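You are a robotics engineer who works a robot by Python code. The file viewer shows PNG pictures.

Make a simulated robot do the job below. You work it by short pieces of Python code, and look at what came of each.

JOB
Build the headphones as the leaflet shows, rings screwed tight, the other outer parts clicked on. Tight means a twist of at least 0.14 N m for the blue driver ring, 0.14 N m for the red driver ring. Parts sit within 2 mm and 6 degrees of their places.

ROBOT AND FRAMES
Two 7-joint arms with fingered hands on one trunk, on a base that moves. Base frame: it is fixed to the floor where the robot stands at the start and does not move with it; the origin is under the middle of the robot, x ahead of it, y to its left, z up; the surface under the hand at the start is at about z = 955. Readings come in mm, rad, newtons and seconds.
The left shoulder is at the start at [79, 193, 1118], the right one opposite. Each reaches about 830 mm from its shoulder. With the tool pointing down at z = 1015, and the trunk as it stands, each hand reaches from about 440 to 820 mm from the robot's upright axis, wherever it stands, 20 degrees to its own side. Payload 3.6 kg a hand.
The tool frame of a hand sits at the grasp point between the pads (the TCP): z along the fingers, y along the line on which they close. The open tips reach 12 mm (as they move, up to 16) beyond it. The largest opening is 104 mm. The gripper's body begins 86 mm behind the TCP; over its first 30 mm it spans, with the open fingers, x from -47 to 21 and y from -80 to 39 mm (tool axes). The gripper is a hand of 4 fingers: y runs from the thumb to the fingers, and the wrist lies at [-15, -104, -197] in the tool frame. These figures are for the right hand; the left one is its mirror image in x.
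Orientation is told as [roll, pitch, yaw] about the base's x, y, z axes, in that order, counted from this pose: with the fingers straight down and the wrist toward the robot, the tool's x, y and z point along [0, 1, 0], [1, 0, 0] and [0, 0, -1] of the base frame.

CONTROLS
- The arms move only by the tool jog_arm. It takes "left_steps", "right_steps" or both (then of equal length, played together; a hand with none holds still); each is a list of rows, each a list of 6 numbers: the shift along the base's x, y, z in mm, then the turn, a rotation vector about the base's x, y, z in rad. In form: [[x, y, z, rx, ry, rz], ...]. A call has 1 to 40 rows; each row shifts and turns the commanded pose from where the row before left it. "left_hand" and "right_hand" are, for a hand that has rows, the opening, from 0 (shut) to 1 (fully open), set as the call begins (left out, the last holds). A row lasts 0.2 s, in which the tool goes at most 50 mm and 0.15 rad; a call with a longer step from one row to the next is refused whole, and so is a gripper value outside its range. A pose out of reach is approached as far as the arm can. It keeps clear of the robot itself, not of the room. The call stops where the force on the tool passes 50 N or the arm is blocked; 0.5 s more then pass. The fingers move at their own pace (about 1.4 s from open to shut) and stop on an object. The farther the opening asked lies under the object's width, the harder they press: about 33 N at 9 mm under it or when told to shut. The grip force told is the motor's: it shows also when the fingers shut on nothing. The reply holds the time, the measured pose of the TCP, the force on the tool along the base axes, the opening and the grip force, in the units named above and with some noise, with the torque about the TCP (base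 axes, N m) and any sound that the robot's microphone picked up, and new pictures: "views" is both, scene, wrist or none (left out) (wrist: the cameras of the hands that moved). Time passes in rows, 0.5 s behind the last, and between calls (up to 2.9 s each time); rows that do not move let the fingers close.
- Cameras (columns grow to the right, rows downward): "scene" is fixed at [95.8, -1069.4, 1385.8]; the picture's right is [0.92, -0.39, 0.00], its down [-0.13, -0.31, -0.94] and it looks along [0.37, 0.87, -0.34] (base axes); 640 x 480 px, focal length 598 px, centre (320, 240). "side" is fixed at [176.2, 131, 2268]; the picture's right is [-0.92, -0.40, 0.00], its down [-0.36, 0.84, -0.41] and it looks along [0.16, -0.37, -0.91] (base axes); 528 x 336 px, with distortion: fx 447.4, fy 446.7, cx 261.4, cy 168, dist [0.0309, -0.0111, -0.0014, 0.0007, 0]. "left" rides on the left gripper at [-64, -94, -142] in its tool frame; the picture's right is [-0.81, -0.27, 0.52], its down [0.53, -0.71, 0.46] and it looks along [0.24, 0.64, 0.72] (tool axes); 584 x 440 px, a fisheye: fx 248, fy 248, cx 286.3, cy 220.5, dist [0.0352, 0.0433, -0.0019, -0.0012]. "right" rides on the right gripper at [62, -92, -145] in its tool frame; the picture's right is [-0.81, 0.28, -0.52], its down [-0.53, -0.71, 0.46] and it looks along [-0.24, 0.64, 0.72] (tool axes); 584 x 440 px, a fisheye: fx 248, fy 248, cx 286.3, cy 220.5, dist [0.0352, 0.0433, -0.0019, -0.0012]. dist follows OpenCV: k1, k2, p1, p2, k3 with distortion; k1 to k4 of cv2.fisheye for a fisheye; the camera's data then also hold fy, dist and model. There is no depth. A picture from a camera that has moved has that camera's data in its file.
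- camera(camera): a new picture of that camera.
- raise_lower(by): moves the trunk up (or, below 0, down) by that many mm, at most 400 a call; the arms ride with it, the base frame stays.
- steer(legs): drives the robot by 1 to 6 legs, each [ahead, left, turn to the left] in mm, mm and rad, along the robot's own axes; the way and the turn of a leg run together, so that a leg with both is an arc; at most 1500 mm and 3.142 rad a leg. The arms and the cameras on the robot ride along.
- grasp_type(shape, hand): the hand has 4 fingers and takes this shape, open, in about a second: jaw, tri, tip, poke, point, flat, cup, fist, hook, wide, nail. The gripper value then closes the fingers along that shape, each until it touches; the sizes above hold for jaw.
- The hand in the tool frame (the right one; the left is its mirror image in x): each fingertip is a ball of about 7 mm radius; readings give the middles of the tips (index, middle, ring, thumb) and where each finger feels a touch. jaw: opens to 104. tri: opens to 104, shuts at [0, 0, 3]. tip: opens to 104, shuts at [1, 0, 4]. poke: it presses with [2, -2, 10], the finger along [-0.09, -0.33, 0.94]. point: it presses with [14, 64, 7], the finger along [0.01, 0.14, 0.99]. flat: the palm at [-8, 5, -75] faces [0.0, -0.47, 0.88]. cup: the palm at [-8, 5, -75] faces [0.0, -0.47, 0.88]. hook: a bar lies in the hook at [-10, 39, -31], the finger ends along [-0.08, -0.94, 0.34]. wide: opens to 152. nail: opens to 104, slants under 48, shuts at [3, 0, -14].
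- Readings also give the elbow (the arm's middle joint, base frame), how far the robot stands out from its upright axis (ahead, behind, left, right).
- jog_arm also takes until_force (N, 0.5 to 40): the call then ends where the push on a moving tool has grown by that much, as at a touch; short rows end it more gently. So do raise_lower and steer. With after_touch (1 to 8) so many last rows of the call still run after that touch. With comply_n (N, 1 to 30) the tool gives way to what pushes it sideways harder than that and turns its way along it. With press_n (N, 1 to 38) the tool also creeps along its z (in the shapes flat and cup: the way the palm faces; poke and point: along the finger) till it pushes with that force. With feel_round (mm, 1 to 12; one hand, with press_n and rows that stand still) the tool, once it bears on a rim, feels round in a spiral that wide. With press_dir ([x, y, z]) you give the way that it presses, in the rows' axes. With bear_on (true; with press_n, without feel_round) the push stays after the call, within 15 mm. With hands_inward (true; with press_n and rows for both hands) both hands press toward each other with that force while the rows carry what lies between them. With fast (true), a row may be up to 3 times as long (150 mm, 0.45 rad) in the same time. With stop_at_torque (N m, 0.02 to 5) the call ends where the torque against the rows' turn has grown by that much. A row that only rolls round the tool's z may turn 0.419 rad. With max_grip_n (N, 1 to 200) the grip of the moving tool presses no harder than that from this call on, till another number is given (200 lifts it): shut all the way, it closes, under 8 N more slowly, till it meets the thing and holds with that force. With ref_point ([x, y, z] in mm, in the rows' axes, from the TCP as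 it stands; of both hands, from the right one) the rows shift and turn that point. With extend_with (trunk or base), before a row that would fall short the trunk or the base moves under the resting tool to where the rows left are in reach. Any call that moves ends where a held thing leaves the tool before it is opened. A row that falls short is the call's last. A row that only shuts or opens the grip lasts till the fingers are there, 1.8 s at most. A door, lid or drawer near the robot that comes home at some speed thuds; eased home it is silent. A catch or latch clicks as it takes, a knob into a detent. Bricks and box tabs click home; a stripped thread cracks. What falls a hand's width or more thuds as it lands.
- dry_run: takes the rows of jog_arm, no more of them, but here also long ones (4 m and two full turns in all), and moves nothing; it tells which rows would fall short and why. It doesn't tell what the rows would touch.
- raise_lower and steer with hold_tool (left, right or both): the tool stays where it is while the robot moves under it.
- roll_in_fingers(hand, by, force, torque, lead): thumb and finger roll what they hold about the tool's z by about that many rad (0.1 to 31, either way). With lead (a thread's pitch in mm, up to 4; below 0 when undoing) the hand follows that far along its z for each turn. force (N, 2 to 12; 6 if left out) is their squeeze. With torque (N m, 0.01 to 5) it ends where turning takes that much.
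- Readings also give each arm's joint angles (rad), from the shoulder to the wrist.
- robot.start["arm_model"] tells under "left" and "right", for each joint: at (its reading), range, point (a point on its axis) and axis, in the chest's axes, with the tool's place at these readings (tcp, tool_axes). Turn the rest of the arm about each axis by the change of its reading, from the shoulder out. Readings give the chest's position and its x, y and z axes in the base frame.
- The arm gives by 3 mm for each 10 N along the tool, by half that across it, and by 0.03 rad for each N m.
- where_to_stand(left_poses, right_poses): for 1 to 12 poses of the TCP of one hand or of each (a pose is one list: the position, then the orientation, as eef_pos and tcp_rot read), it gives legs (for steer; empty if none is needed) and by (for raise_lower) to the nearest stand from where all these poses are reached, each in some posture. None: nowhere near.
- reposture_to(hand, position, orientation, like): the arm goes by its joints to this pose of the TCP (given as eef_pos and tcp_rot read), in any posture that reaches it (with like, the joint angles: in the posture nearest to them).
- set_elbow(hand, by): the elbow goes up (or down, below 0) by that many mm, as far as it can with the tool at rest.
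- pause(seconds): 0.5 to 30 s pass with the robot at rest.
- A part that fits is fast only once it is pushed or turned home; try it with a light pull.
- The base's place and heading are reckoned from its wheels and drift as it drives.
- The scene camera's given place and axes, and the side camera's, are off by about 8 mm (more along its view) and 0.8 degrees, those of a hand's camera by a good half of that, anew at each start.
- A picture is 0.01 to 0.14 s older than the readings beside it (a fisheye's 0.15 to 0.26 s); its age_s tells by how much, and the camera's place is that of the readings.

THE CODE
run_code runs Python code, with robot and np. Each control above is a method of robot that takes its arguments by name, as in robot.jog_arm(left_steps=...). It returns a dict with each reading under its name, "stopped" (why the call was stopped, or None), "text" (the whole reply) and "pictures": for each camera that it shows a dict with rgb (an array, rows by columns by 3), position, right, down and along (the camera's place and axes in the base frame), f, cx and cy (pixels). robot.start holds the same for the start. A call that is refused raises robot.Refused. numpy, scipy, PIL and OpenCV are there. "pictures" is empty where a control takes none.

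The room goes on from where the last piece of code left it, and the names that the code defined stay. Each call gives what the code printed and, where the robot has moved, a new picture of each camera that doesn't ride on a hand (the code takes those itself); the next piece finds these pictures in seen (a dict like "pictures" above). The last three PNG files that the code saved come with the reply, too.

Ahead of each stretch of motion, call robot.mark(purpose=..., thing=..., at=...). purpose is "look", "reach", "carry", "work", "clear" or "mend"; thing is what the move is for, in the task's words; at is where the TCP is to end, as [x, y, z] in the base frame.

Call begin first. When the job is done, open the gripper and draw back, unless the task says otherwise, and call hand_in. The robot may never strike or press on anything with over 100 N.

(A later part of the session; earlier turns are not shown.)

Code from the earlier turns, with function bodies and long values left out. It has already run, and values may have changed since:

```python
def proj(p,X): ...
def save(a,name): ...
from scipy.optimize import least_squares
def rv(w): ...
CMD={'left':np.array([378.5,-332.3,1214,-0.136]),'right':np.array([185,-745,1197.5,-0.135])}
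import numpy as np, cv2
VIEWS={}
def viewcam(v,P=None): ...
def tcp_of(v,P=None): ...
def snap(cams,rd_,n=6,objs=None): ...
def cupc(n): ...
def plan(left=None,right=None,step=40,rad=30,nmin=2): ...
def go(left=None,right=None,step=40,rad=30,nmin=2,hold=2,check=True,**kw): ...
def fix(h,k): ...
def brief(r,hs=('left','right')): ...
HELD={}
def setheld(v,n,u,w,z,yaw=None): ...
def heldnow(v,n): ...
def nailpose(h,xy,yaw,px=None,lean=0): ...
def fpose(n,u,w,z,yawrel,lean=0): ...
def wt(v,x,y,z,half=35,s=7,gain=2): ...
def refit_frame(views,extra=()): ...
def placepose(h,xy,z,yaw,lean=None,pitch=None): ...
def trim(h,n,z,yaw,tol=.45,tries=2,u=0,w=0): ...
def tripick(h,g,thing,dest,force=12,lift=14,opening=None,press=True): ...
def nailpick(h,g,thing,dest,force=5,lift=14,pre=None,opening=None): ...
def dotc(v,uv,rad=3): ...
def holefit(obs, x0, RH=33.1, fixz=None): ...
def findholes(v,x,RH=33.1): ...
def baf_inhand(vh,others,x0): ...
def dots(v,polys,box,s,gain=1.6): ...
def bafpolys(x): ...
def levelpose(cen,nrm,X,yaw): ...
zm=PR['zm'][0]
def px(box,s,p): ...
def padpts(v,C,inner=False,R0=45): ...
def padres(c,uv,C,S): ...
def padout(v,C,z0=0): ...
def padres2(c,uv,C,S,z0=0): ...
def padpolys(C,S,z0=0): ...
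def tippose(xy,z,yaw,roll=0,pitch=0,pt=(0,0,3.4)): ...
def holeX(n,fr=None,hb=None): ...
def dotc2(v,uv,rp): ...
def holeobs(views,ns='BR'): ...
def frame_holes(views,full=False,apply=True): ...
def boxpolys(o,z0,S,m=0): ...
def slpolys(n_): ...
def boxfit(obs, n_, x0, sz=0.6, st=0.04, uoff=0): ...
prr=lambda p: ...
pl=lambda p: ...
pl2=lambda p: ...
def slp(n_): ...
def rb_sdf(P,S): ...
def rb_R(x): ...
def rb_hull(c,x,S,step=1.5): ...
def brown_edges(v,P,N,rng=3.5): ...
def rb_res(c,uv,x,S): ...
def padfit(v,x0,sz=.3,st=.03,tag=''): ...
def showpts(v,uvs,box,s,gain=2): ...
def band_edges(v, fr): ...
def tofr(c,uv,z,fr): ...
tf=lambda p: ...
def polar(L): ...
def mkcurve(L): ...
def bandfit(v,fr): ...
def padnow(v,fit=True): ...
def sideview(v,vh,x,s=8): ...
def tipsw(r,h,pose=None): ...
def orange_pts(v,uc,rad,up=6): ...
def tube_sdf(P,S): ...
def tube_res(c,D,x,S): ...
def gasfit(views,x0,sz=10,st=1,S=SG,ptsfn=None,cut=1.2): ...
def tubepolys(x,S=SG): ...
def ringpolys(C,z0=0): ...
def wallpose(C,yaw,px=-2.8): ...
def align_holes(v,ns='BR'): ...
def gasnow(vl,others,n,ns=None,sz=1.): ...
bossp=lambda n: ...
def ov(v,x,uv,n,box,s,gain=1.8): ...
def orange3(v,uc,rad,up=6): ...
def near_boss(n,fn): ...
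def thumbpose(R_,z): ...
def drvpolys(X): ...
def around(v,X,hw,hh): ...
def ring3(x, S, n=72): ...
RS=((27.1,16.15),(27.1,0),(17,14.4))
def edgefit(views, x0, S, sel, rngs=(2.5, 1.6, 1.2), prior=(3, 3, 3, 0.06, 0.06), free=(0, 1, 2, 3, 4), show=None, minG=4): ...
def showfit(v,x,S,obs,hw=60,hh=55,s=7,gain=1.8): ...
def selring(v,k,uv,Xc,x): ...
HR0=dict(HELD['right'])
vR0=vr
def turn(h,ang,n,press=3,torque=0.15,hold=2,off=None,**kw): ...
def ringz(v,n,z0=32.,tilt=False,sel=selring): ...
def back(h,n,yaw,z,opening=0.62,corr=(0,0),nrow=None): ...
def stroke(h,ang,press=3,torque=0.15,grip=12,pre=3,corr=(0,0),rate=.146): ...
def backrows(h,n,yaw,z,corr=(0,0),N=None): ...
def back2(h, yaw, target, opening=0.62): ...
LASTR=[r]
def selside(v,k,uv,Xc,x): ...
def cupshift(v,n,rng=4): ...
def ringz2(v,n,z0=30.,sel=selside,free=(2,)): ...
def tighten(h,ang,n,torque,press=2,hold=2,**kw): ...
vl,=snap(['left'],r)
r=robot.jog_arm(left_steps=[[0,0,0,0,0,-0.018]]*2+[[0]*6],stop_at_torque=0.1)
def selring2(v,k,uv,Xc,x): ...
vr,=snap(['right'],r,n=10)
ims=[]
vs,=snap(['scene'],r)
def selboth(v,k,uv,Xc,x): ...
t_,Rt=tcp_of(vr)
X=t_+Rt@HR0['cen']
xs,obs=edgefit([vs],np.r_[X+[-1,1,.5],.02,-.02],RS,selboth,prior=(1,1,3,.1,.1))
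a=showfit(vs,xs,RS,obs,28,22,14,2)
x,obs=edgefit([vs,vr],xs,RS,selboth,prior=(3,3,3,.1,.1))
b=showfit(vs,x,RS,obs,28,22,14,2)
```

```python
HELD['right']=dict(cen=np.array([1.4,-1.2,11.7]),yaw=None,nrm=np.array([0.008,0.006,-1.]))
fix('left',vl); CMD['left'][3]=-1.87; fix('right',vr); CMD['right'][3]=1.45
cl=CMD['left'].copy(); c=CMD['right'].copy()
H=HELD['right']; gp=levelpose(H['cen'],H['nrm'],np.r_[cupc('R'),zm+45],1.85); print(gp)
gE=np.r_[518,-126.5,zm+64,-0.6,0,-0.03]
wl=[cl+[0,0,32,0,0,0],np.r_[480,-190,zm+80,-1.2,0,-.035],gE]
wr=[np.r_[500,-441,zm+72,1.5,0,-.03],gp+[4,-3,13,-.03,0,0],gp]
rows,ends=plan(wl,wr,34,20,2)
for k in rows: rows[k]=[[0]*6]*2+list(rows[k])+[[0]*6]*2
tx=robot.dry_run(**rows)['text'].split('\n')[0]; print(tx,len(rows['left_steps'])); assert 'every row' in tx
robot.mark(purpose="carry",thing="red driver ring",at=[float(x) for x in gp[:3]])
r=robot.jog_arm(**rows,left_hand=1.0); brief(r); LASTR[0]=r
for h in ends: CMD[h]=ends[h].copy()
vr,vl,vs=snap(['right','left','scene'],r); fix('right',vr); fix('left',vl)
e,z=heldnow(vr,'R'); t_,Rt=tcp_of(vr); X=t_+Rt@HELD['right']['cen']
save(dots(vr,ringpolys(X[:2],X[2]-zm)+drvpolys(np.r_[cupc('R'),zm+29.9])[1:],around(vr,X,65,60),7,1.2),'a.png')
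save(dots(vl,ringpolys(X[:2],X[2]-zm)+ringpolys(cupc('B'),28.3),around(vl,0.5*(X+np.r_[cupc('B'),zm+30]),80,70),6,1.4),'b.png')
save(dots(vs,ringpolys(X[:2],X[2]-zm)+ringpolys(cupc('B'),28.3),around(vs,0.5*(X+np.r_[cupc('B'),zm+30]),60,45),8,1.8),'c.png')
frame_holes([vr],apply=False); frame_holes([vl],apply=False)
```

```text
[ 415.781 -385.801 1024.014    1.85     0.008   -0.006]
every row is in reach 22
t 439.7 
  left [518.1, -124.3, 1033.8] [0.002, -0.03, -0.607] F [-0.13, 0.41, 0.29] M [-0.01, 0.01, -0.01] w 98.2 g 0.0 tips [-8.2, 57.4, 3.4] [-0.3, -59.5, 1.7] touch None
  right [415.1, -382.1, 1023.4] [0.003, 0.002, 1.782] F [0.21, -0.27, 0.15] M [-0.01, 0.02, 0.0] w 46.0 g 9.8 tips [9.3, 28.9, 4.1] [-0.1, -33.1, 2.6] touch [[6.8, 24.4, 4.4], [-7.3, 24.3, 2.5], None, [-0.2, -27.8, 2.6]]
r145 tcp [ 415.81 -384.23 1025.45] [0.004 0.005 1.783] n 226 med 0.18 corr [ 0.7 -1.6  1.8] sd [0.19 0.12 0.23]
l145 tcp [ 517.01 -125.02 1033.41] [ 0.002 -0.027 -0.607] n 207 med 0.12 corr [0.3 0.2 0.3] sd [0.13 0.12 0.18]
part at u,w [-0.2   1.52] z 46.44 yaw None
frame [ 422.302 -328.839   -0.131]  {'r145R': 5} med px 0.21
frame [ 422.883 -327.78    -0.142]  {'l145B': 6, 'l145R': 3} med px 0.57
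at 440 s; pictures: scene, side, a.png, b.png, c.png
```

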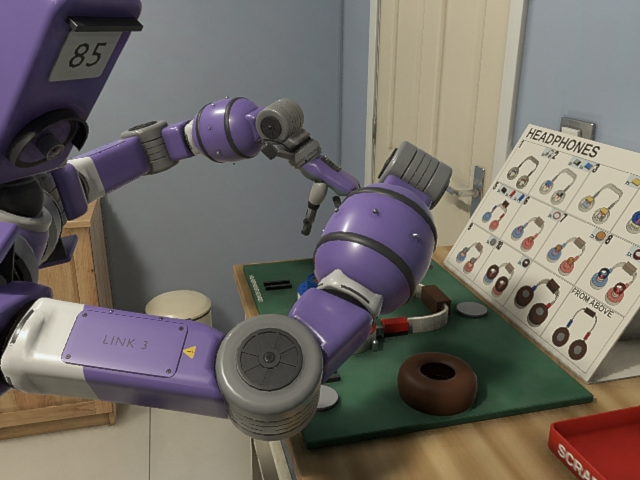

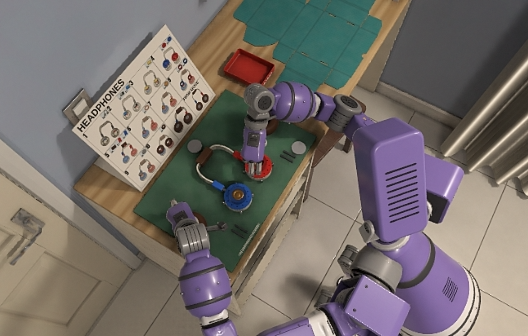

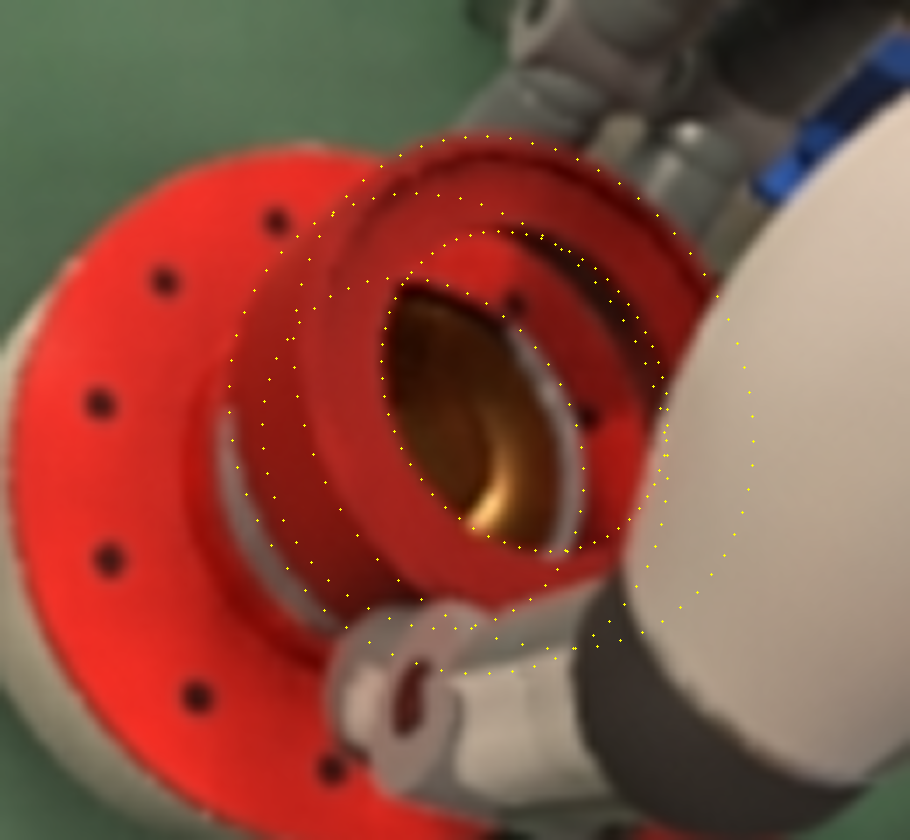

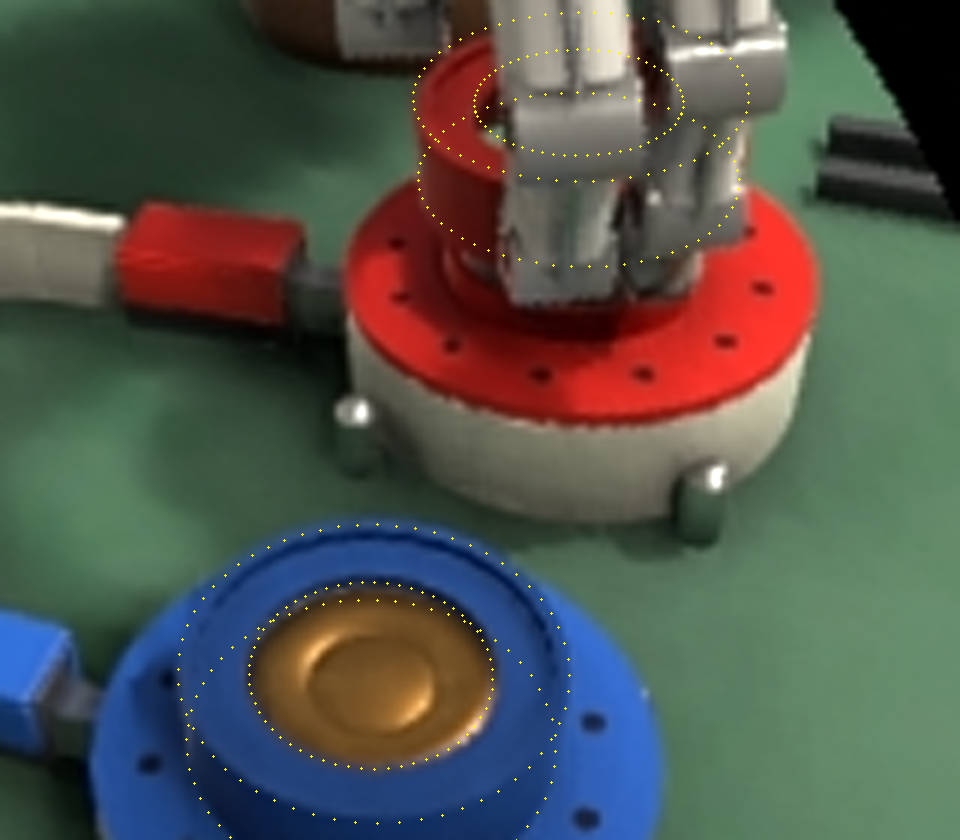

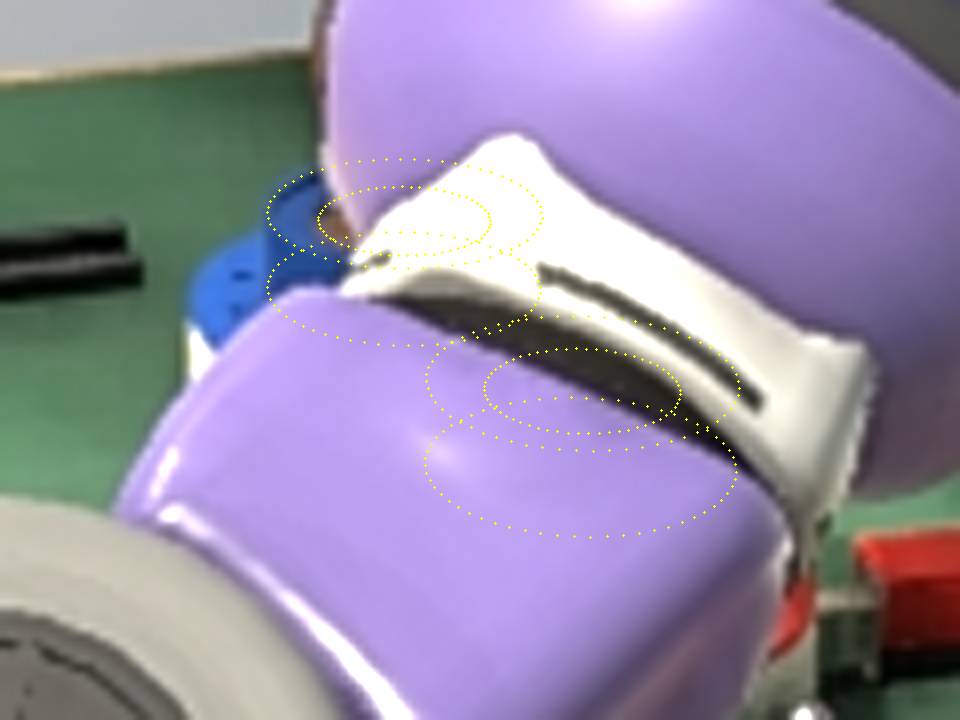

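```python
def cupdelta(v,n):
    obs=[o for o in holeobs([v]) if o[1]==n]; cam=viewcam(v); Xh=holeX(n)
    if len(obs)<3: return cupshift(v,n)[0]
    return least_squares(lambda d:np.concatenate([proj(cam,Xh[k]+[d[0],d[1],0])-q for _,_,k,q in obs]),[0,0]).x
d=cupdelta(vr,'R'); print(d, cupdelta(vl,'R'), cupdelta(vl,'B'))
CMD['right'][4:]=[0.003,0.003]
H=HELD['right']; gp=levelpose(H['cen'],H['nrm'],np.r_[cupc('R')+d,zm+36],1.85); print(gp,CMD['right'])
robot.mark(purpose="carry",thing="red driver ring",at=[float(x) for x in gp[:3]])
r=go(right=[gp+[0,0,6.5,0,0,0],gp],step=5,rad=3,until_force=3); LASTR[0]=r
vr,vl=snap(['right','left'],r); fix('right',vr)
e,z=heldnow(vr,'R'); t_,Rt=tcp_of(vr); X=t_+Rt@HELD['right']['cen']; d=cupdelta(vr,'R'); print('cup',d,'ring-cup',X[:2]-cupc('R')-d)
save(dots(vr,ringpolys(X[:2],X[2]-zm),around(vr,X,65,60),7,1.2),'a.png')
save(dots(vl,ringpolys(X[:2],X[2]-zm),around(vl,X,45,40),10,1.4),'b.png'); print(cupdelta(vl,'R'))
```

```text
[-0.149 -1.162] [ 0.072 -0.795] [0.747 0.375]
[ 415.632 -386.963 1015.014    1.85     0.008   -0.006] [ 415.808 -384.234 1025.448    1.783    0.003    0.003]
t 441.9 
  right [416.3, -383.7, 1013.7] [0.009, -0.005, 1.846] F [-0.23, 0.02, -0.26] M [0.01, -0.02, 0.01] w 46.0 g 10.0 tips [9.3, 28.9, 4.1] [-0.1, -33.1, 2.6] touch [[7.6, 24.6, 4.0], [-6.9, 24.5, 2.5], None, [-0.5, -27.7, 2.6]]
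r146 tcp [ 415.97 -385.43 1013.92] [ 0.009 -0.003  1.846] n 138 med 0.15 corr [1.5 0.8 1. ] sd [0.23 0.26 0.37]
l146 tcp [ 516.98 -125.17 1033.18] [ 0.003 -0.026 -0.607] n 214 med 0.11 corr [0.3 0.1 0.1] sd [0.13 0.12 0.18]
part at u,w [0.13 0.36] z 34.91 yaw None
cup [-0.373 -0.999] ring-cup [0.545 1.336]
[-0.711 -0.562]
at 442 s; pictures: scene, side, a.png, b.png
```

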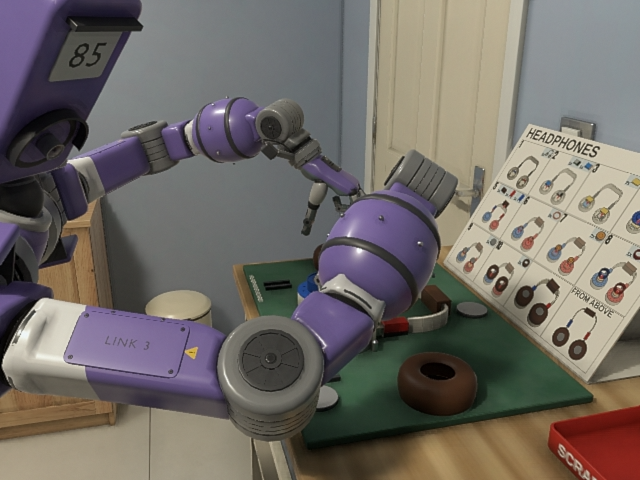

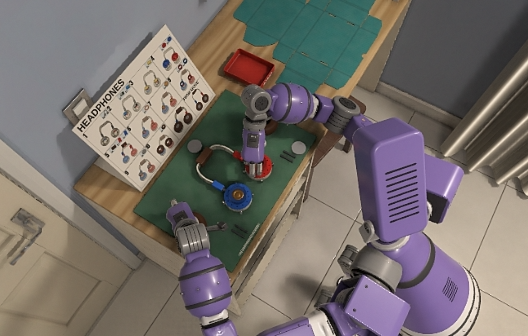

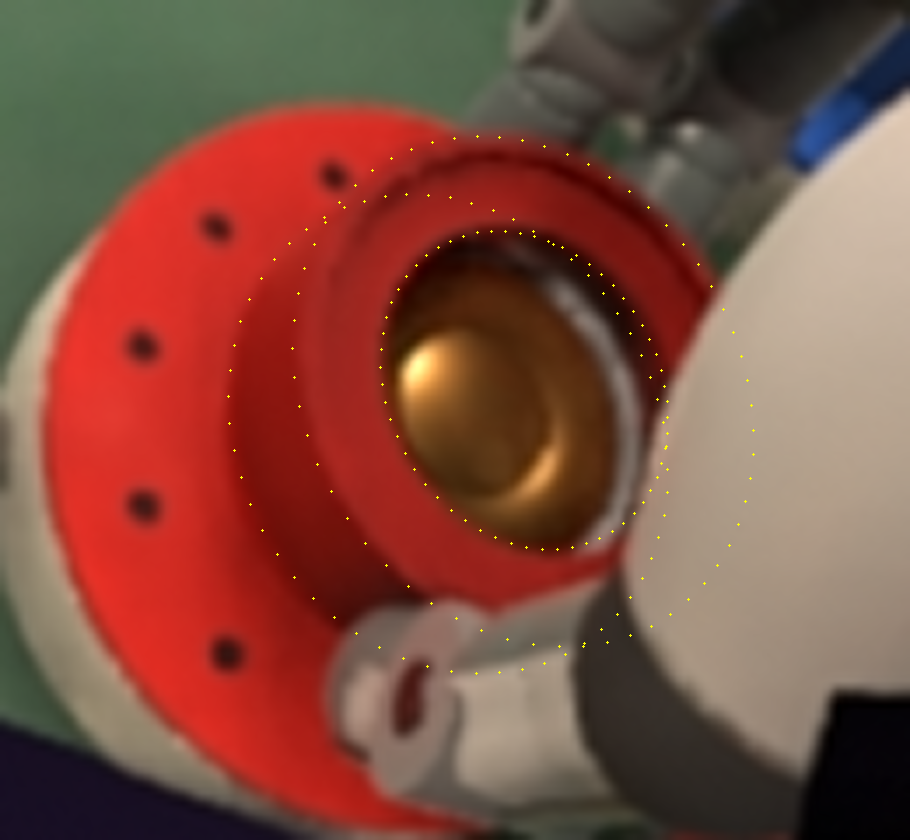

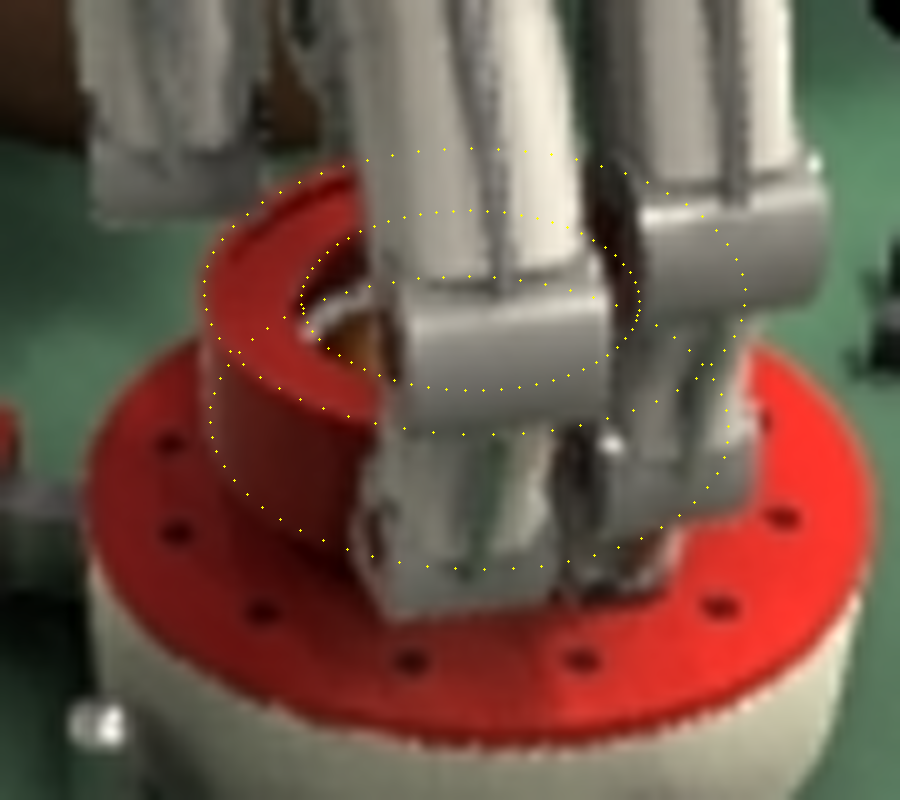

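```python
robot.mark(purpose="carry",thing="red driver ring",at=[415.1,-386.7,1011.5])
rr=[[-0.9,-1.3,-0.3,0,0,0]]+[[0,0,-0.9,0,0,0]]*6+[[0]*6]
r=robot.jog_arm(right_steps=rr,until_force=3); brief(r,['right']); LASTR[0]=r
vr,vl=snap(['right','left'],r); fix('right',vr)
e,z=heldnow(vr,'R'); t_,Rt=tcp_of(vr); X=t_+Rt@HELD['right']['cen']; d=cupdelta(vr,'R'); print('cup',d,'ring-cup',X[:2]-cupc('R')-d)
save(dots(vr,ringpolys(X[:2],X[2]-zm),around(vr,X,65,60),7,1.2),'a.png')
save(dots(vl,ringpolys(X[:2],X[2]-zm),around(vl,X,45,40),10,1.4),'b.png'); print(cupdelta(vl,'R'))
x,ob=ringz(vr,'R',z0=32.5,sel=selring2)
```

```text
t 443.8 stopped in row 7 (right hand): the force on the tool changed by as much as was asked; the commanded pose now lies on the row's line, as far along as the tool got
  right [415.7, -386.5, 1010.8] [0.009, -0.006, 1.844] F [1.6, 0.7, 1.5] M [0.04, 0.03, 0.01] w 46.4 g 10.8 tips [8.6, 29.8, 4.2] [-0.1, -33.1, 2.6] touch [[7.3, 25.3, 4.6], [-6.8, 23.8, 2.8], None, [0.2, -27.2, 3.5]]
r147 tcp [ 415.27 -386.09 1011.34] [ 0.009 -0.002  1.846] n 158 med 0.07 corr [-0.6  1.2 -0.3] sd [0.22 0.14 0.33]
l147 tcp [ 516.98 -125.08 1033.03] [ 0.003 -0.026 -0.607] n 207 med 0.11 corr [ 0.4  0.1 -0.1] sd [0.12 0.12 0.18]
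part at u,w [-0.46 -0.39] z 32.33 yaw None
cup [-0.399 -0.154] ring-cup [-0.113 -0.172]
[-0.348 -0.197]
frame [ 422.164 -327.86    -0.132]  {'r147R': 3} med px 0.08
fit [ 414.258 -387.453 1000.161    0.       0.   ] sd [0.096] n 65 med 0.37
r147 holes 3 cup shift [-0.4  -0.15] ring bottom z 32.84 tilt [0. 0.]
at 444 s; pictures: scene, side, a.png, b.png
```

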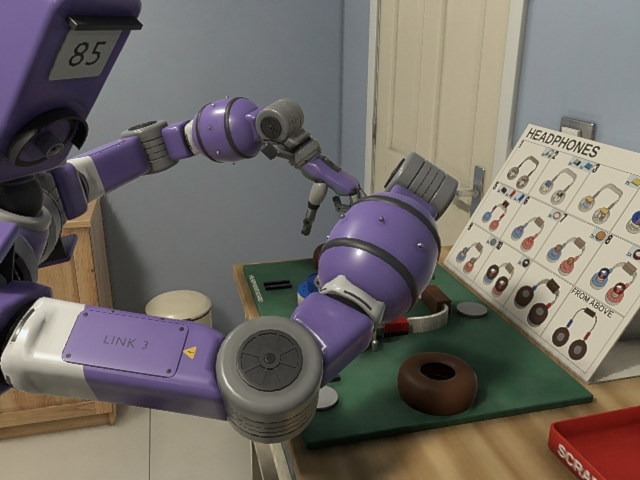

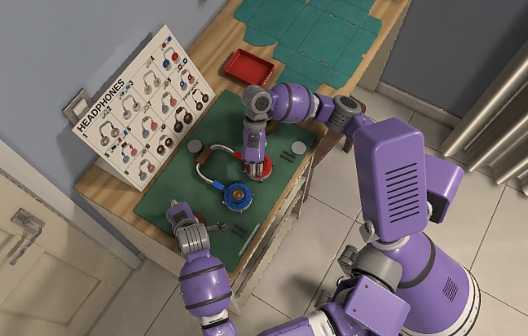

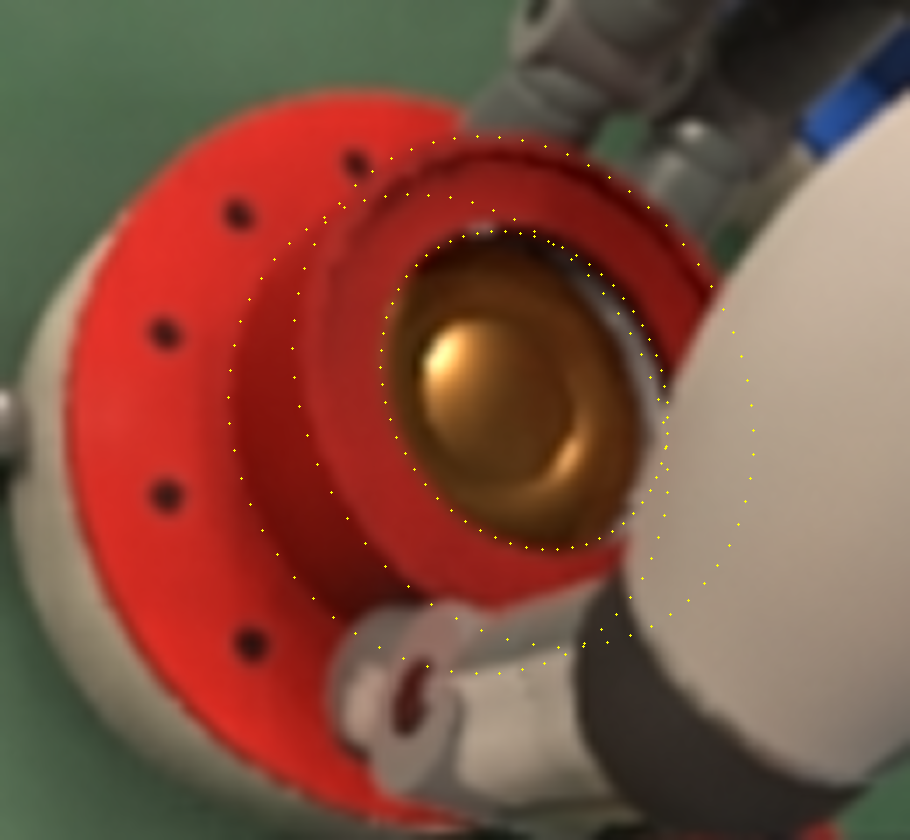

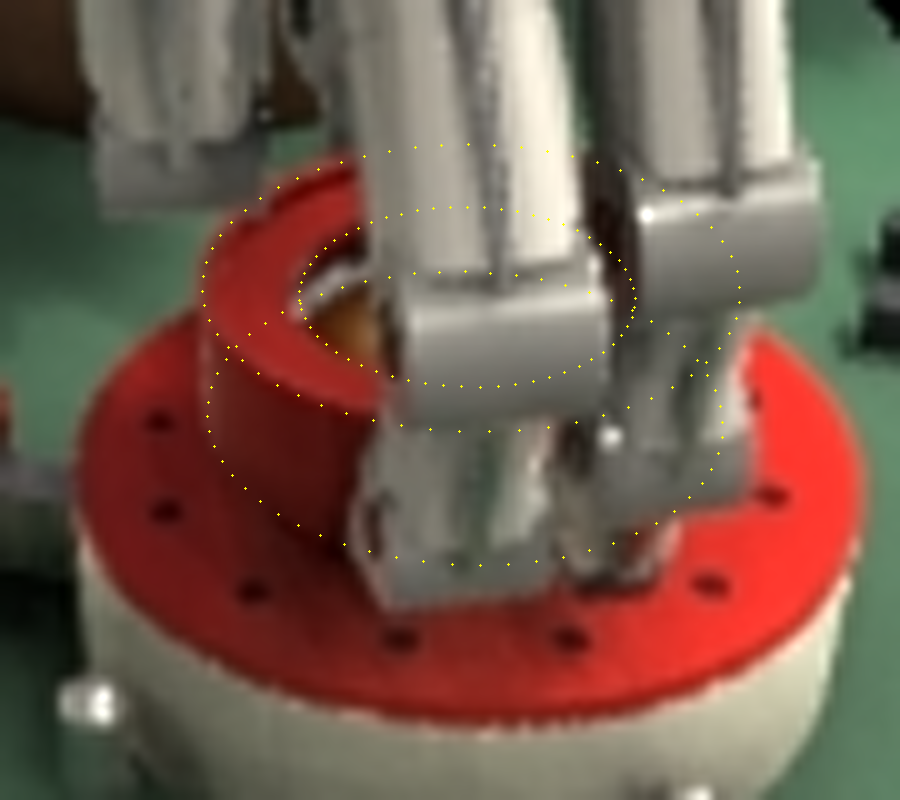

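```python
robot.mark(purpose="work",thing="red driver ring",at=[414.0,-387.0,1010.0])
r=stroke('right',-2.6,corr=(0.6,0.2),torque=0.10,grip=10,pre=0); LASTR[0]=r
vr,vl=snap(['right','left'],r); fix('right',vr); heldnow(vr,'R')
x,ob=ringz(vr,'R',z0=32,sel=selring2); save(showfit(vr,x,RS,ob,s=7,gain=1.2),'a.png')
save(dots(vl,ring3(x,RS),around(vl,x[:3],45,40),10,1.4),'b.png')
```

```text
t 447.9 
  right [416.0, -389.5, 1009.5] [0.016, -0.004, -0.755] F [1.27, 2.54, 2.56] M [-0.07, -0.09, 0.05] w 45.7 g 9.8 tips [9.3, 30.1, 5.3] [-0.1, -33.1, 2.6] touch [[6.7, 25.7, 3.9], [-5.5, 24.7, 3.5], None, [-0.3, -27.9, 2.5]]
r148 tcp [ 414.2  -389.08 1009.47] [ 0.014 -0.006 -0.742] n 180 med 0.2 corr [-0.  2.  0.] sd [0.19 0.21 0.17]
l148 tcp [ 516.98 -124.52 1033.19] [ 0.003 -0.026 -0.607] n 191 med 0.12 corr [0.3 0.5 0.2] sd [0.14 0.14 0.19]
part at u,w [-0.25  0.1 ] z 30.46 yaw None
frame [ 422.009 -326.874   -0.12 ]  {'r148B': 1, 'r148R': 5} med px 0.15
fit [ 414.592 -386.302  998.644    0.       0.   ] sd [0.073] n 56 med 0.19
r148 holes 5 cup shift [-0.06  1.  ] ring bottom z 31.33 tilt [0. 0.]
at 448 s; pictures: scene, side, a.png, b.png
```

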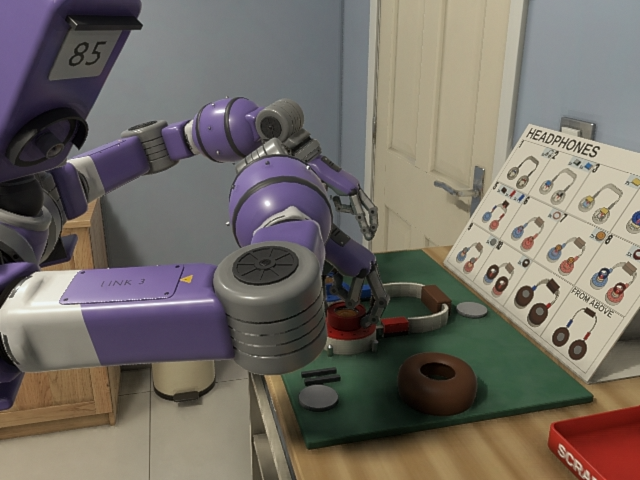

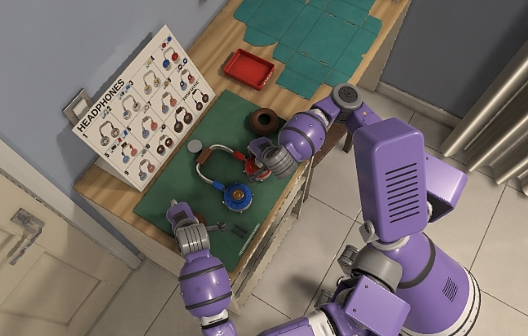

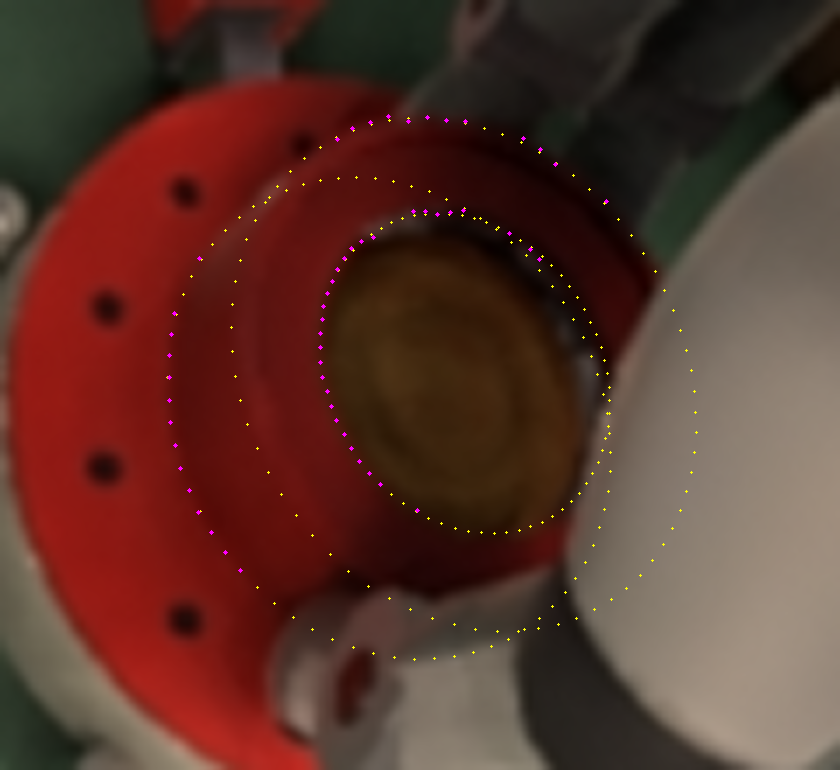

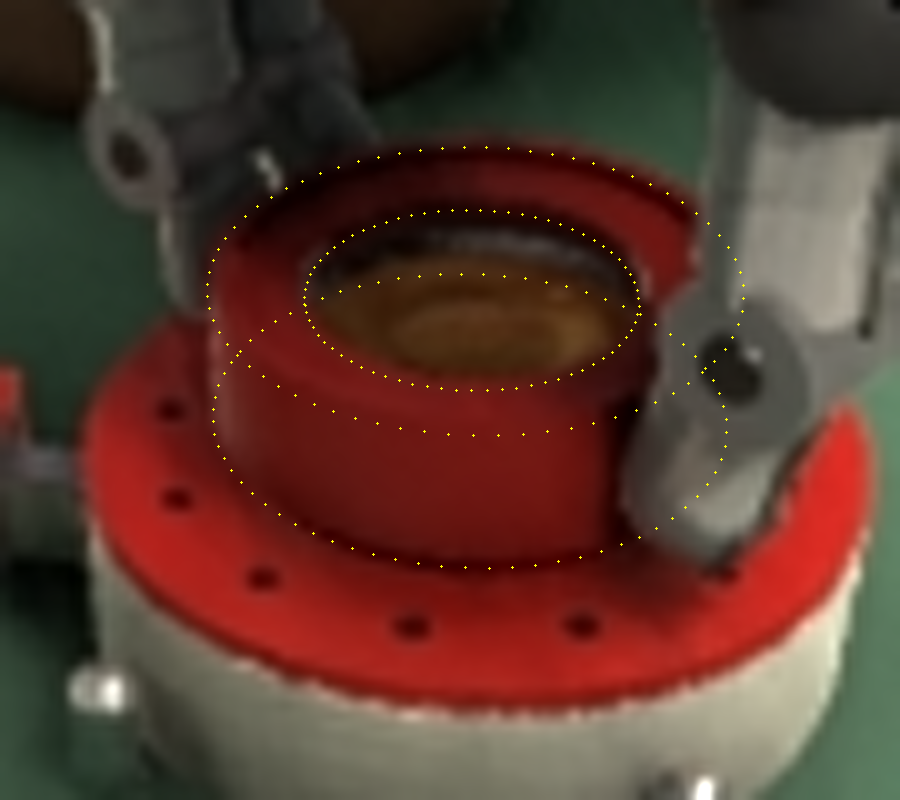

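```python
robot.mark(purpose="work",thing="red driver ring",at=[415.0,-387.0,1009.0])
for i in range(2):
    r=back2('right',1.8,[416.0,-385.8,1011.2-.5*i]); LASTR[0]=r
    vr,=snap(['right'],r); fix('right',vr); t_,Rt=tcp_of(vr); X=t_+Rt@HELD['right']['cen']; d=cupdelta(vr,'R'); off=X[:2]-cupc('R')-d; print('hand off axis',off.round(2))
    x,ob=ringz(vr,'R',z0=31-i*.8,sel=selring2)
    if np.linalg.norm(off)>2.5: print('CHECK'); break
    r=stroke('right',-2.55,corr=(-off[0]*.5,0.8-off[1]*.5),torque=0.10,grip=11,rate=.135); LASTR[0]=r
    if r['stopped'] or 'heard' in r['text'] or r['right_eef_pos'][2]<1006: break
vr,vl=snap(['right','left'],r); fix('right',vr); heldnow(vr,'R')
x,ob=ringz(vr,'R',z0=30,sel=selring2); save(showfit(vr,x,RS,ob,s=7,gain=1.2),'a.png')
save(dots(vl,ring3(x,RS),around(vl,x[:3],45,40),10,1.4),'b.png')
```

```text
t 453.3 
  right [413.5, -385.9, 1011.0] [0.012, -0.008, 1.799] F [0.09, -0.56, -0.24] M [-0.03, -0.02, -0.01] w 65.4 g 0.0 tips [8.7, 40.4, 3.4] [-0.3, -40.3, 3.4] touch None
r149 tcp [ 414.34 -385.71 1011.11] [ 0.014 -0.01   1.802] n 250 med 0.16 corr [ 1.   1.1 -0.2] sd [0.14 0.1  0.16]
hand off axis [-1.2   0.37]
frame [ 422.495 -328.095   -0.137]  {'r149R': 4} med px 0.1
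fit [ 414.258 -387.491  999.226    0.       0.   ] sd [0.103] n 57 med 0.43
r149 holes 4 cup shift [-0.4  -0.19] ring bottom z 31.91 tilt [0. 0.]
t 459.6 
  right [414.9, -387.1, 1010.8] [0.013, -0.005, -0.747] F [4.65, 2.33, 3.51] M [0.0, -0.05, 0.01] w 45.6 g 10.9 tips [9.3, 29.0, 3.8] [1.5, -33.2, 2.6] touch [[8.2, 24.6, 4.2], [-7.4, 25.1, 3.8], None, [1.2, -27.8, 3.1]]
t 465.0 
  right [413.9, -386.6, 1009.2] [0.007, -0.008, 1.804] F [0.44, -0.53, 0.34] M [0.0, -0.01, -0.02] w 65.2 g 0.0 tips [9.2, 39.7, 3.7] [-0.7, -40.6, 2.7] touch None
r150 tcp [ 413.4  -385.62 1008.94] [ 0.007 -0.004  1.8  ] n 243 med 0.2 corr [0.4 3.6 0.2] sd [0.11 0.11 0.12]
hand off axis [-2.  -0.8]
frame [ 421.924 -326.631   -0.129]  {'r150R': 5} med px 0.06
fit [ 414.21  -386.276  998.433    0.       0.   ] sd [0.117] n 52 med 0.42
r150 holes 5 cup shift [-0.45  1.02] ring bottom z 31.11 tilt [0. 0.]
t 471.2 
  right [417.0, -387.2, 1006.6] [0.016, -0.005, -0.75] F [3.01, 2.92, 3.43] M [0.05, -0.04, 0.01] w 45.8 g 10.8 tips [9.2, 28.4, 4.2] [1.4, -31.8, 2.7] touch [[8.0, 24.5, 3.6], [-8.1, 25.4, 3.6], None, [1.2, -27.2, 3.7]]
r151 tcp [ 413.92 -388.43 1004.28] [ 0.013 -0.006 -0.749] n 202 med 0.29 corr [-1.8  0.4 -0.8] sd [0.21 0.26 0.17]
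l151 tcp [ 517.19 -124.71 1033.07] [ 0.003 -0.026 -0.607] n 192 med 0.11 corr [0.6 0.3 0. ] sd [0.14 0.13 0.18]
part at u,w [-0.6   0.71] z 25.28 yaw None
frame [ 421.704 -327.17    -0.148]  {'r151B': 2, 'r151R': 3} med px 0.2
fit [ 413.225 -386.748  996.763    0.       0.   ] sd [0.079] n 69 med 0.31
r151 holes 3 cup shift [-1.43  0.55] ring bottom z 29.44 tilt [0. 0.]
at 471 s; pictures: scene, side, a.png, b.png
```

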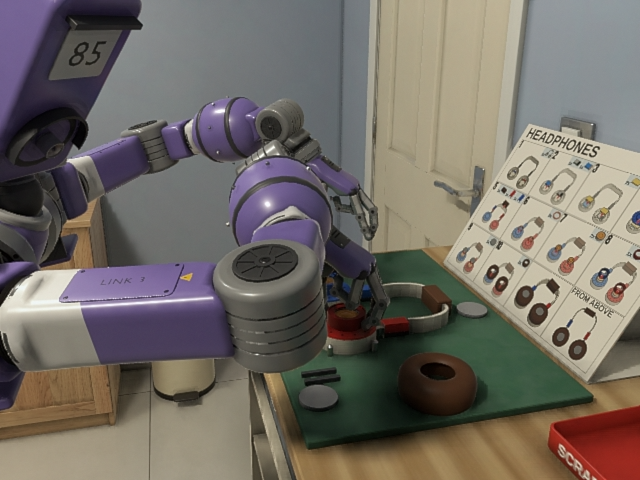

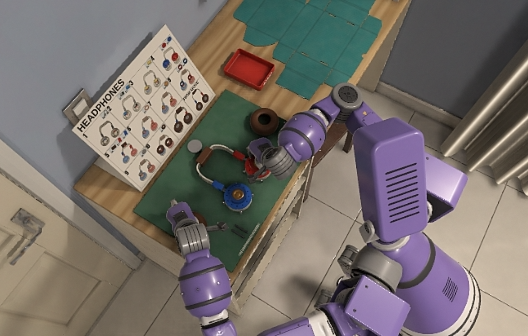

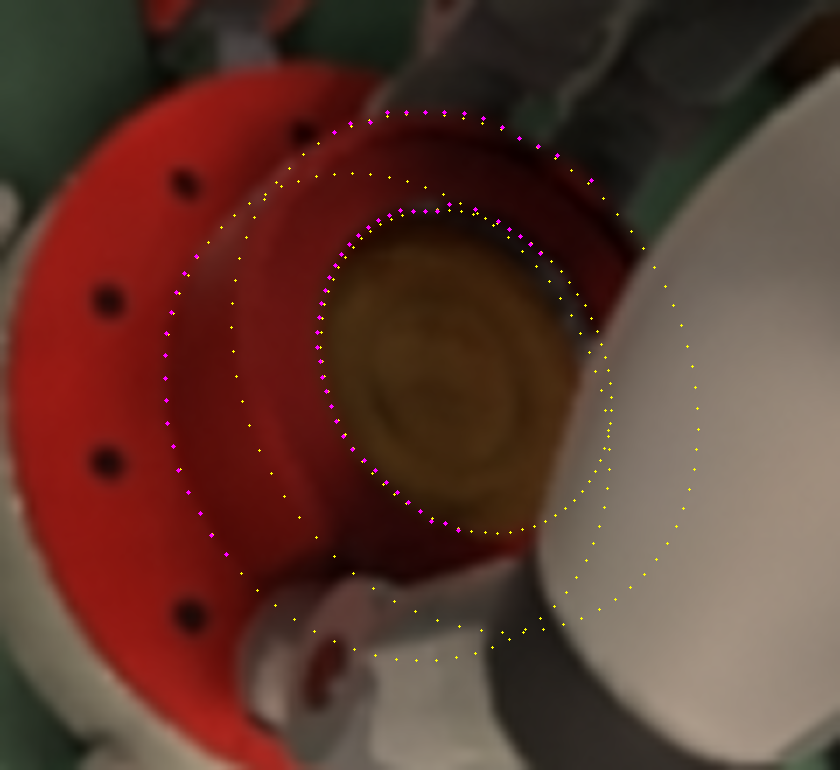

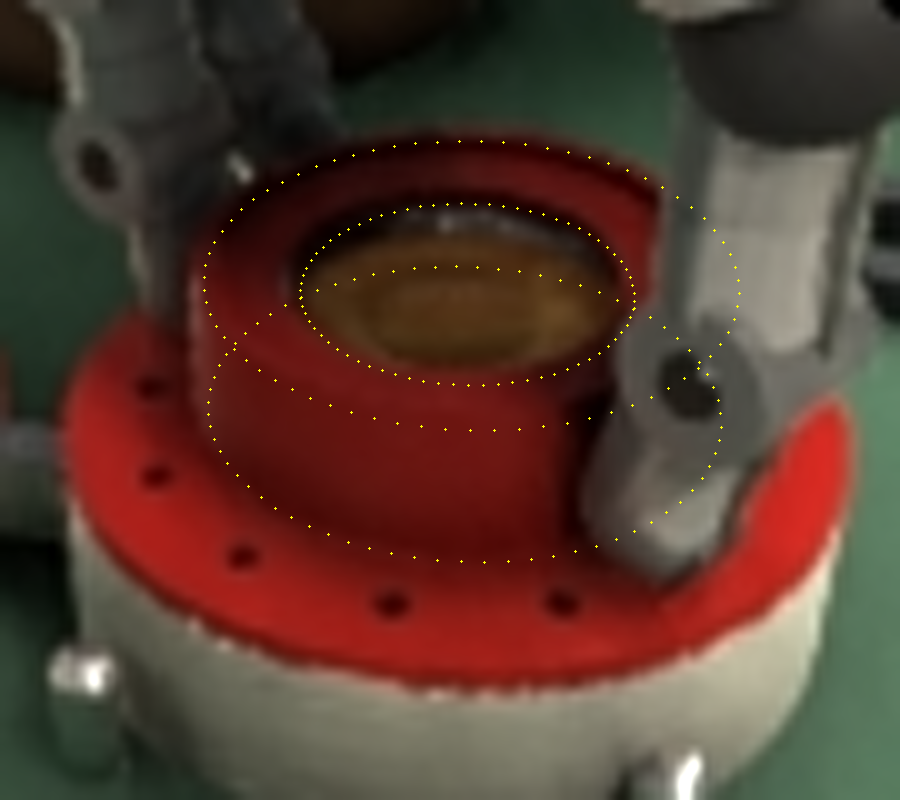

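```python
robot.mark(purpose="work",thing="red driver ring",at=[415.0,-387.0,1008.5])
for i in range(2):
    r=back2('right',1.8,[417.6,-385.6,1011.6-.4*i]); LASTR[0]=r
    vr,=snap(['right'],r); fix('right',vr); t_,Rt=tcp_of(vr); X=t_+Rt@HELD['right']['cen']; d=cupdelta(vr,'R'); off=X[:2]-cupc('R')-d; print('hand off axis',off.round(2),'z',X[2]-zm)
    x,ob=ringz(vr,'R',z0=30-i*.8,sel=selring2)
    if np.linalg.norm(off)>2.8: print('CHECK'); break
    r=stroke('right',-2.55,corr=(0.8-off[0]*.6,1.6-off[1]*.6),press=2,torque=0.10,grip=11,rate=.13); LASTR[0]=r
    if r['stopped'] or 'heard' in r['text'] or r['right_eef_pos'][2]<1006: break
vr,vl=snap(['right','left'],r); fix('right',vr); heldnow(vr,'R')
x,ob=ringz(vr,'R',z0=29,sel=selring2); save(showfit(vr,x,RS,ob,s=7,gain=1.2),'a.png')
save(dots(vl,ring3(x,RS),around(vl,x[:3],45,40),10,1.4),'b.png')
```

```text
t 476.6 
  right [412.3, -386.8, 1011.7] [0.009, -0.01, 1.801] F [-0.17, -0.09, 0.07] M [-0.02, -0.02, -0.02] w 65.9 g 0.0 tips [8.0, 38.3, 4.2] [-0.4, -41.7, 3.0] touch None
r152 tcp [ 414.   -388.2  1012.47] [ 0.011 -0.01   1.799] n 224 med 0.17 corr [1.6 0.  0.1] sd [0.17 0.1  0.2 ]
hand off axis [-2.21 -1.22] z 33.45701853148796
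frame [ 422.494 -329.442   -0.128]  {'r152R': 3} med px 0.39
fit [ 414.965 -388.384  994.744    0.       0.   ] sd [0.126] n 47 med 0.39
r152 holes 3 cup shift [ 0.31 -1.09] ring bottom z 27.43 tilt [0. 0.]
t 483.0 
  right [415.2, -386.9, 1009.6] [0.017, -0.011, -0.751] F [4.96, -0.58, 2.49] M [-0.02, -0.02, 0.04] w 45.8 g 10.7 tips [8.5, 29.3, 4.2] [0.2, -32.1, 2.9] touch [[7.9, 25.0, 3.6], [-8.5, 25.3, 3.1], None, [-1.1, -26.4, 2.1]]
t 488.6 
  right [416.7, -385.4, 1011.9] [0.013, -0.006, 1.801] F [0.02, -0.25, -0.22] M [-0.01, -0.03, -0.03] w 64.4 g 0.1 tips [9.1, 39.4, 3.9] [0.3, -40.8, 3.1] touch None
r153 tcp [ 416.26 -386.23 1012.05] [ 0.016 -0.005  1.8  ] n 247 med 0.18 corr [0.3 1.1 0.5] sd [0.15 0.11 0.17]
hand off axis [-0.21  1.26] z 33.045703267129056
frame [ 423.17  -329.438   -0.133]  {'r153R': 5} med px 0.1
fit [ 415.186 -388.963  996.142    0.       0.   ] sd [0.084] n 51 med 0.23
r153 holes 5 cup shift [ 0.53 -1.66] ring bottom z 28.82 tilt [0. 0.]
t 494.7 stopped in row 21 (right hand): the torque grew by the amount asked; the commanded pose is now the measured one
  right [416.9, -390.2, 1010.2] [0.021, -0.007, -0.326] F [0.8, -0.4, -0.2] M [-0.01, 0.0, -0.01] w 44.6 g 11.4 tips [8.9, 28.9, 4.7] [1.5, -34.3, 2.3] touch [[6.7, 24.3, 3.7], [-6.8, 22.7, 3.8], None, [0.3, -28.9, 3.3]]
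r154 tcp [ 414.36 -394.41 1008.29] [ 0.03   0.004 -0.332] n 154 med 0.29 corr [-2.4 -2.7 -1.9] sd [0.24 0.34 0.24]
l154 tcp [ 517.3  -124.77 1033.15] [ 0.003 -0.026 -0.608] n 188 med 0.12 corr [ 0.8  1.  -0.2] sd [0.16 0.14 0.19]
part at u,w [-0.24 -5.12] z 29.33 yaw None
Traceback (most recent call last):
  File "code209", line 10, in <module>
    x,ob=ringz(vr,'R',z0=29,sel=selring2); save(showfit(vr,x,RS,ob,s=7,gain=1.2),'a.png')
         ~~~~~^^^^^^^^^^^^^^^^^^^^^^^^^^^
  File "code188", line 4, in ringz
    fr=frame_holes([v],apply=False)
  File "code112", line 33, in frame_holes
    s=least_squares(f,np.r_[f0,HB['z'],HB['R'],HB['B'],HB['Rr']] if full else f0,loss='soft_l1')
  File "code112", line 32, in f
    return np.r_[np.concatenate([proj(cams[v['id']],X[n][k])-q for v,n,k,q in obs])/.25,(x[:2]-f0[:2])/3,(x[2]-f0[2])/.01]
                 ~~~~~~~~~~~~~~^^^^^^^^^^^^^^^^^^^^^^^^^^^^^^^^^^^^^^^^^^^^^^^^^^^^
ValueError: need at least one array to concatenate
at 495 s; pictures: scene, side
```

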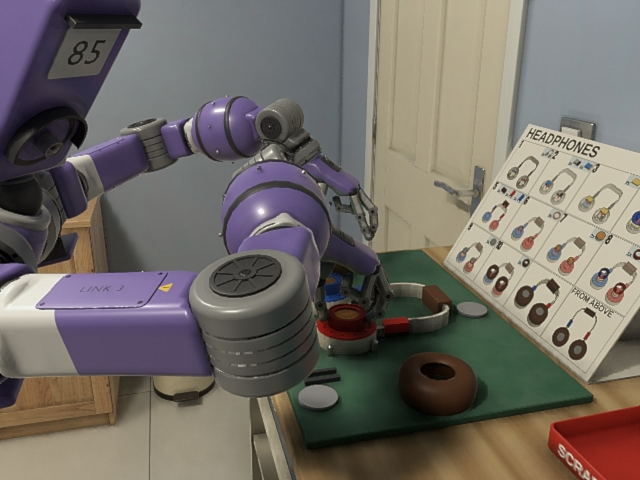

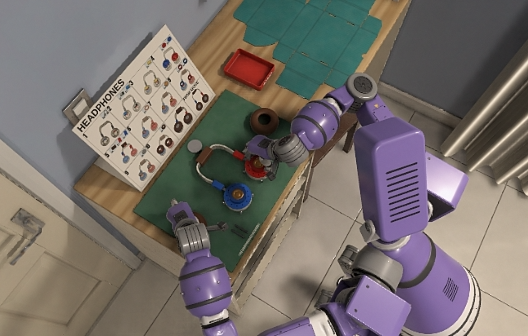

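```python
robot.mark(purpose="work",thing="red driver ring",at=[415.0,-388.0,1010.0])
CMD['right'][3]=r['right_tcp_rot'][2]
r=tighten('right',-0.16,4,0.22,press=0)
vr,vl,vs=snap(['right','left','scene'],r)
X=np.r_[cupc('R'),zm+28.3,0,0]
save(dots(vl,ring3(X,RS),around(vl,X[:3],45,40),10,1.6),'b.png')
save(dots(vs,ring3(X,RS),around(vs,X[:3],45,35),10,1.8),'c.png')
save(np.clip(vr['pic']['rgb']*1.5,0,255),'a.png'); print(cupdelta(vl,'R'),cupdelta(vl,'B'))
```

```text
t 496.8 
  right [416.3, -388.6, 1011.7] [0.016, -0.011, -0.484] F [-0.65, 0.63, -0.45] M [-0.01, 0.0, 0.16] w 44.1 g 10.4 tips [9.0, 27.8, 3.6] [0.3, -34.0, 3.0] touch [[8.7, 24.2, 4.2], [-7.9, 22.7, 5.0], None, [-0.3, -29.2, 3.6]]
r155 tcp [ 416.46 -389.58 1009.55] [ 0.014 -0.005 -0.483] n 278 med 0.2 corr [-0.8  0.4 -0.4] sd [0.15 0.21 0.15]
l155 tcp [ 516.92 -125.14 1033.23] [ 0.003 -0.026 -0.607] n 188 med 0.12 corr [0.4 0.1 0.1] sd [0.15 0.13 0.18]
Traceback (most recent call last):
  File "code210", line 8, in <module>
    save(np.clip(vr['pic']['rgb']*1.5,0,255),'a.png'); print(cupdelta(vl,'R'),cupdelta(vl,'B'))
                                                                              ~~~~~~~~^^^^^^^^
  File "code205", line 3, in cupdelta
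    if len(obs)<3: return cupshift(v,n)[0]
                          ~~~~~~~~^^^^^
  File "code196", line 14, in cupshift
    s=least_squares(lambda d:np.concatenate([proj(cam,Xh[k]+[d[0],d[1],0])-q for k,q in obs])/.2,[0,0],loss='soft_l1')
  File "code196", line 14, in <lambda>
    s=least_squares(lambda d:np.concatenate([proj(cam,Xh[k]+[d[0],d[1],0])-q for k,q in obs])/.2,[0,0],loss='soft_l1')
                             ~~~~~~~~~~~~~~^^^^^^^^^^^^^^^^^^^^^^^^^^^^^^^^^^^^^^^^^^^^^^^^^^
ValueError: need at least one array to concatenate
at 497 s; pictures: scene, side, b.png, c.png, a.png
```

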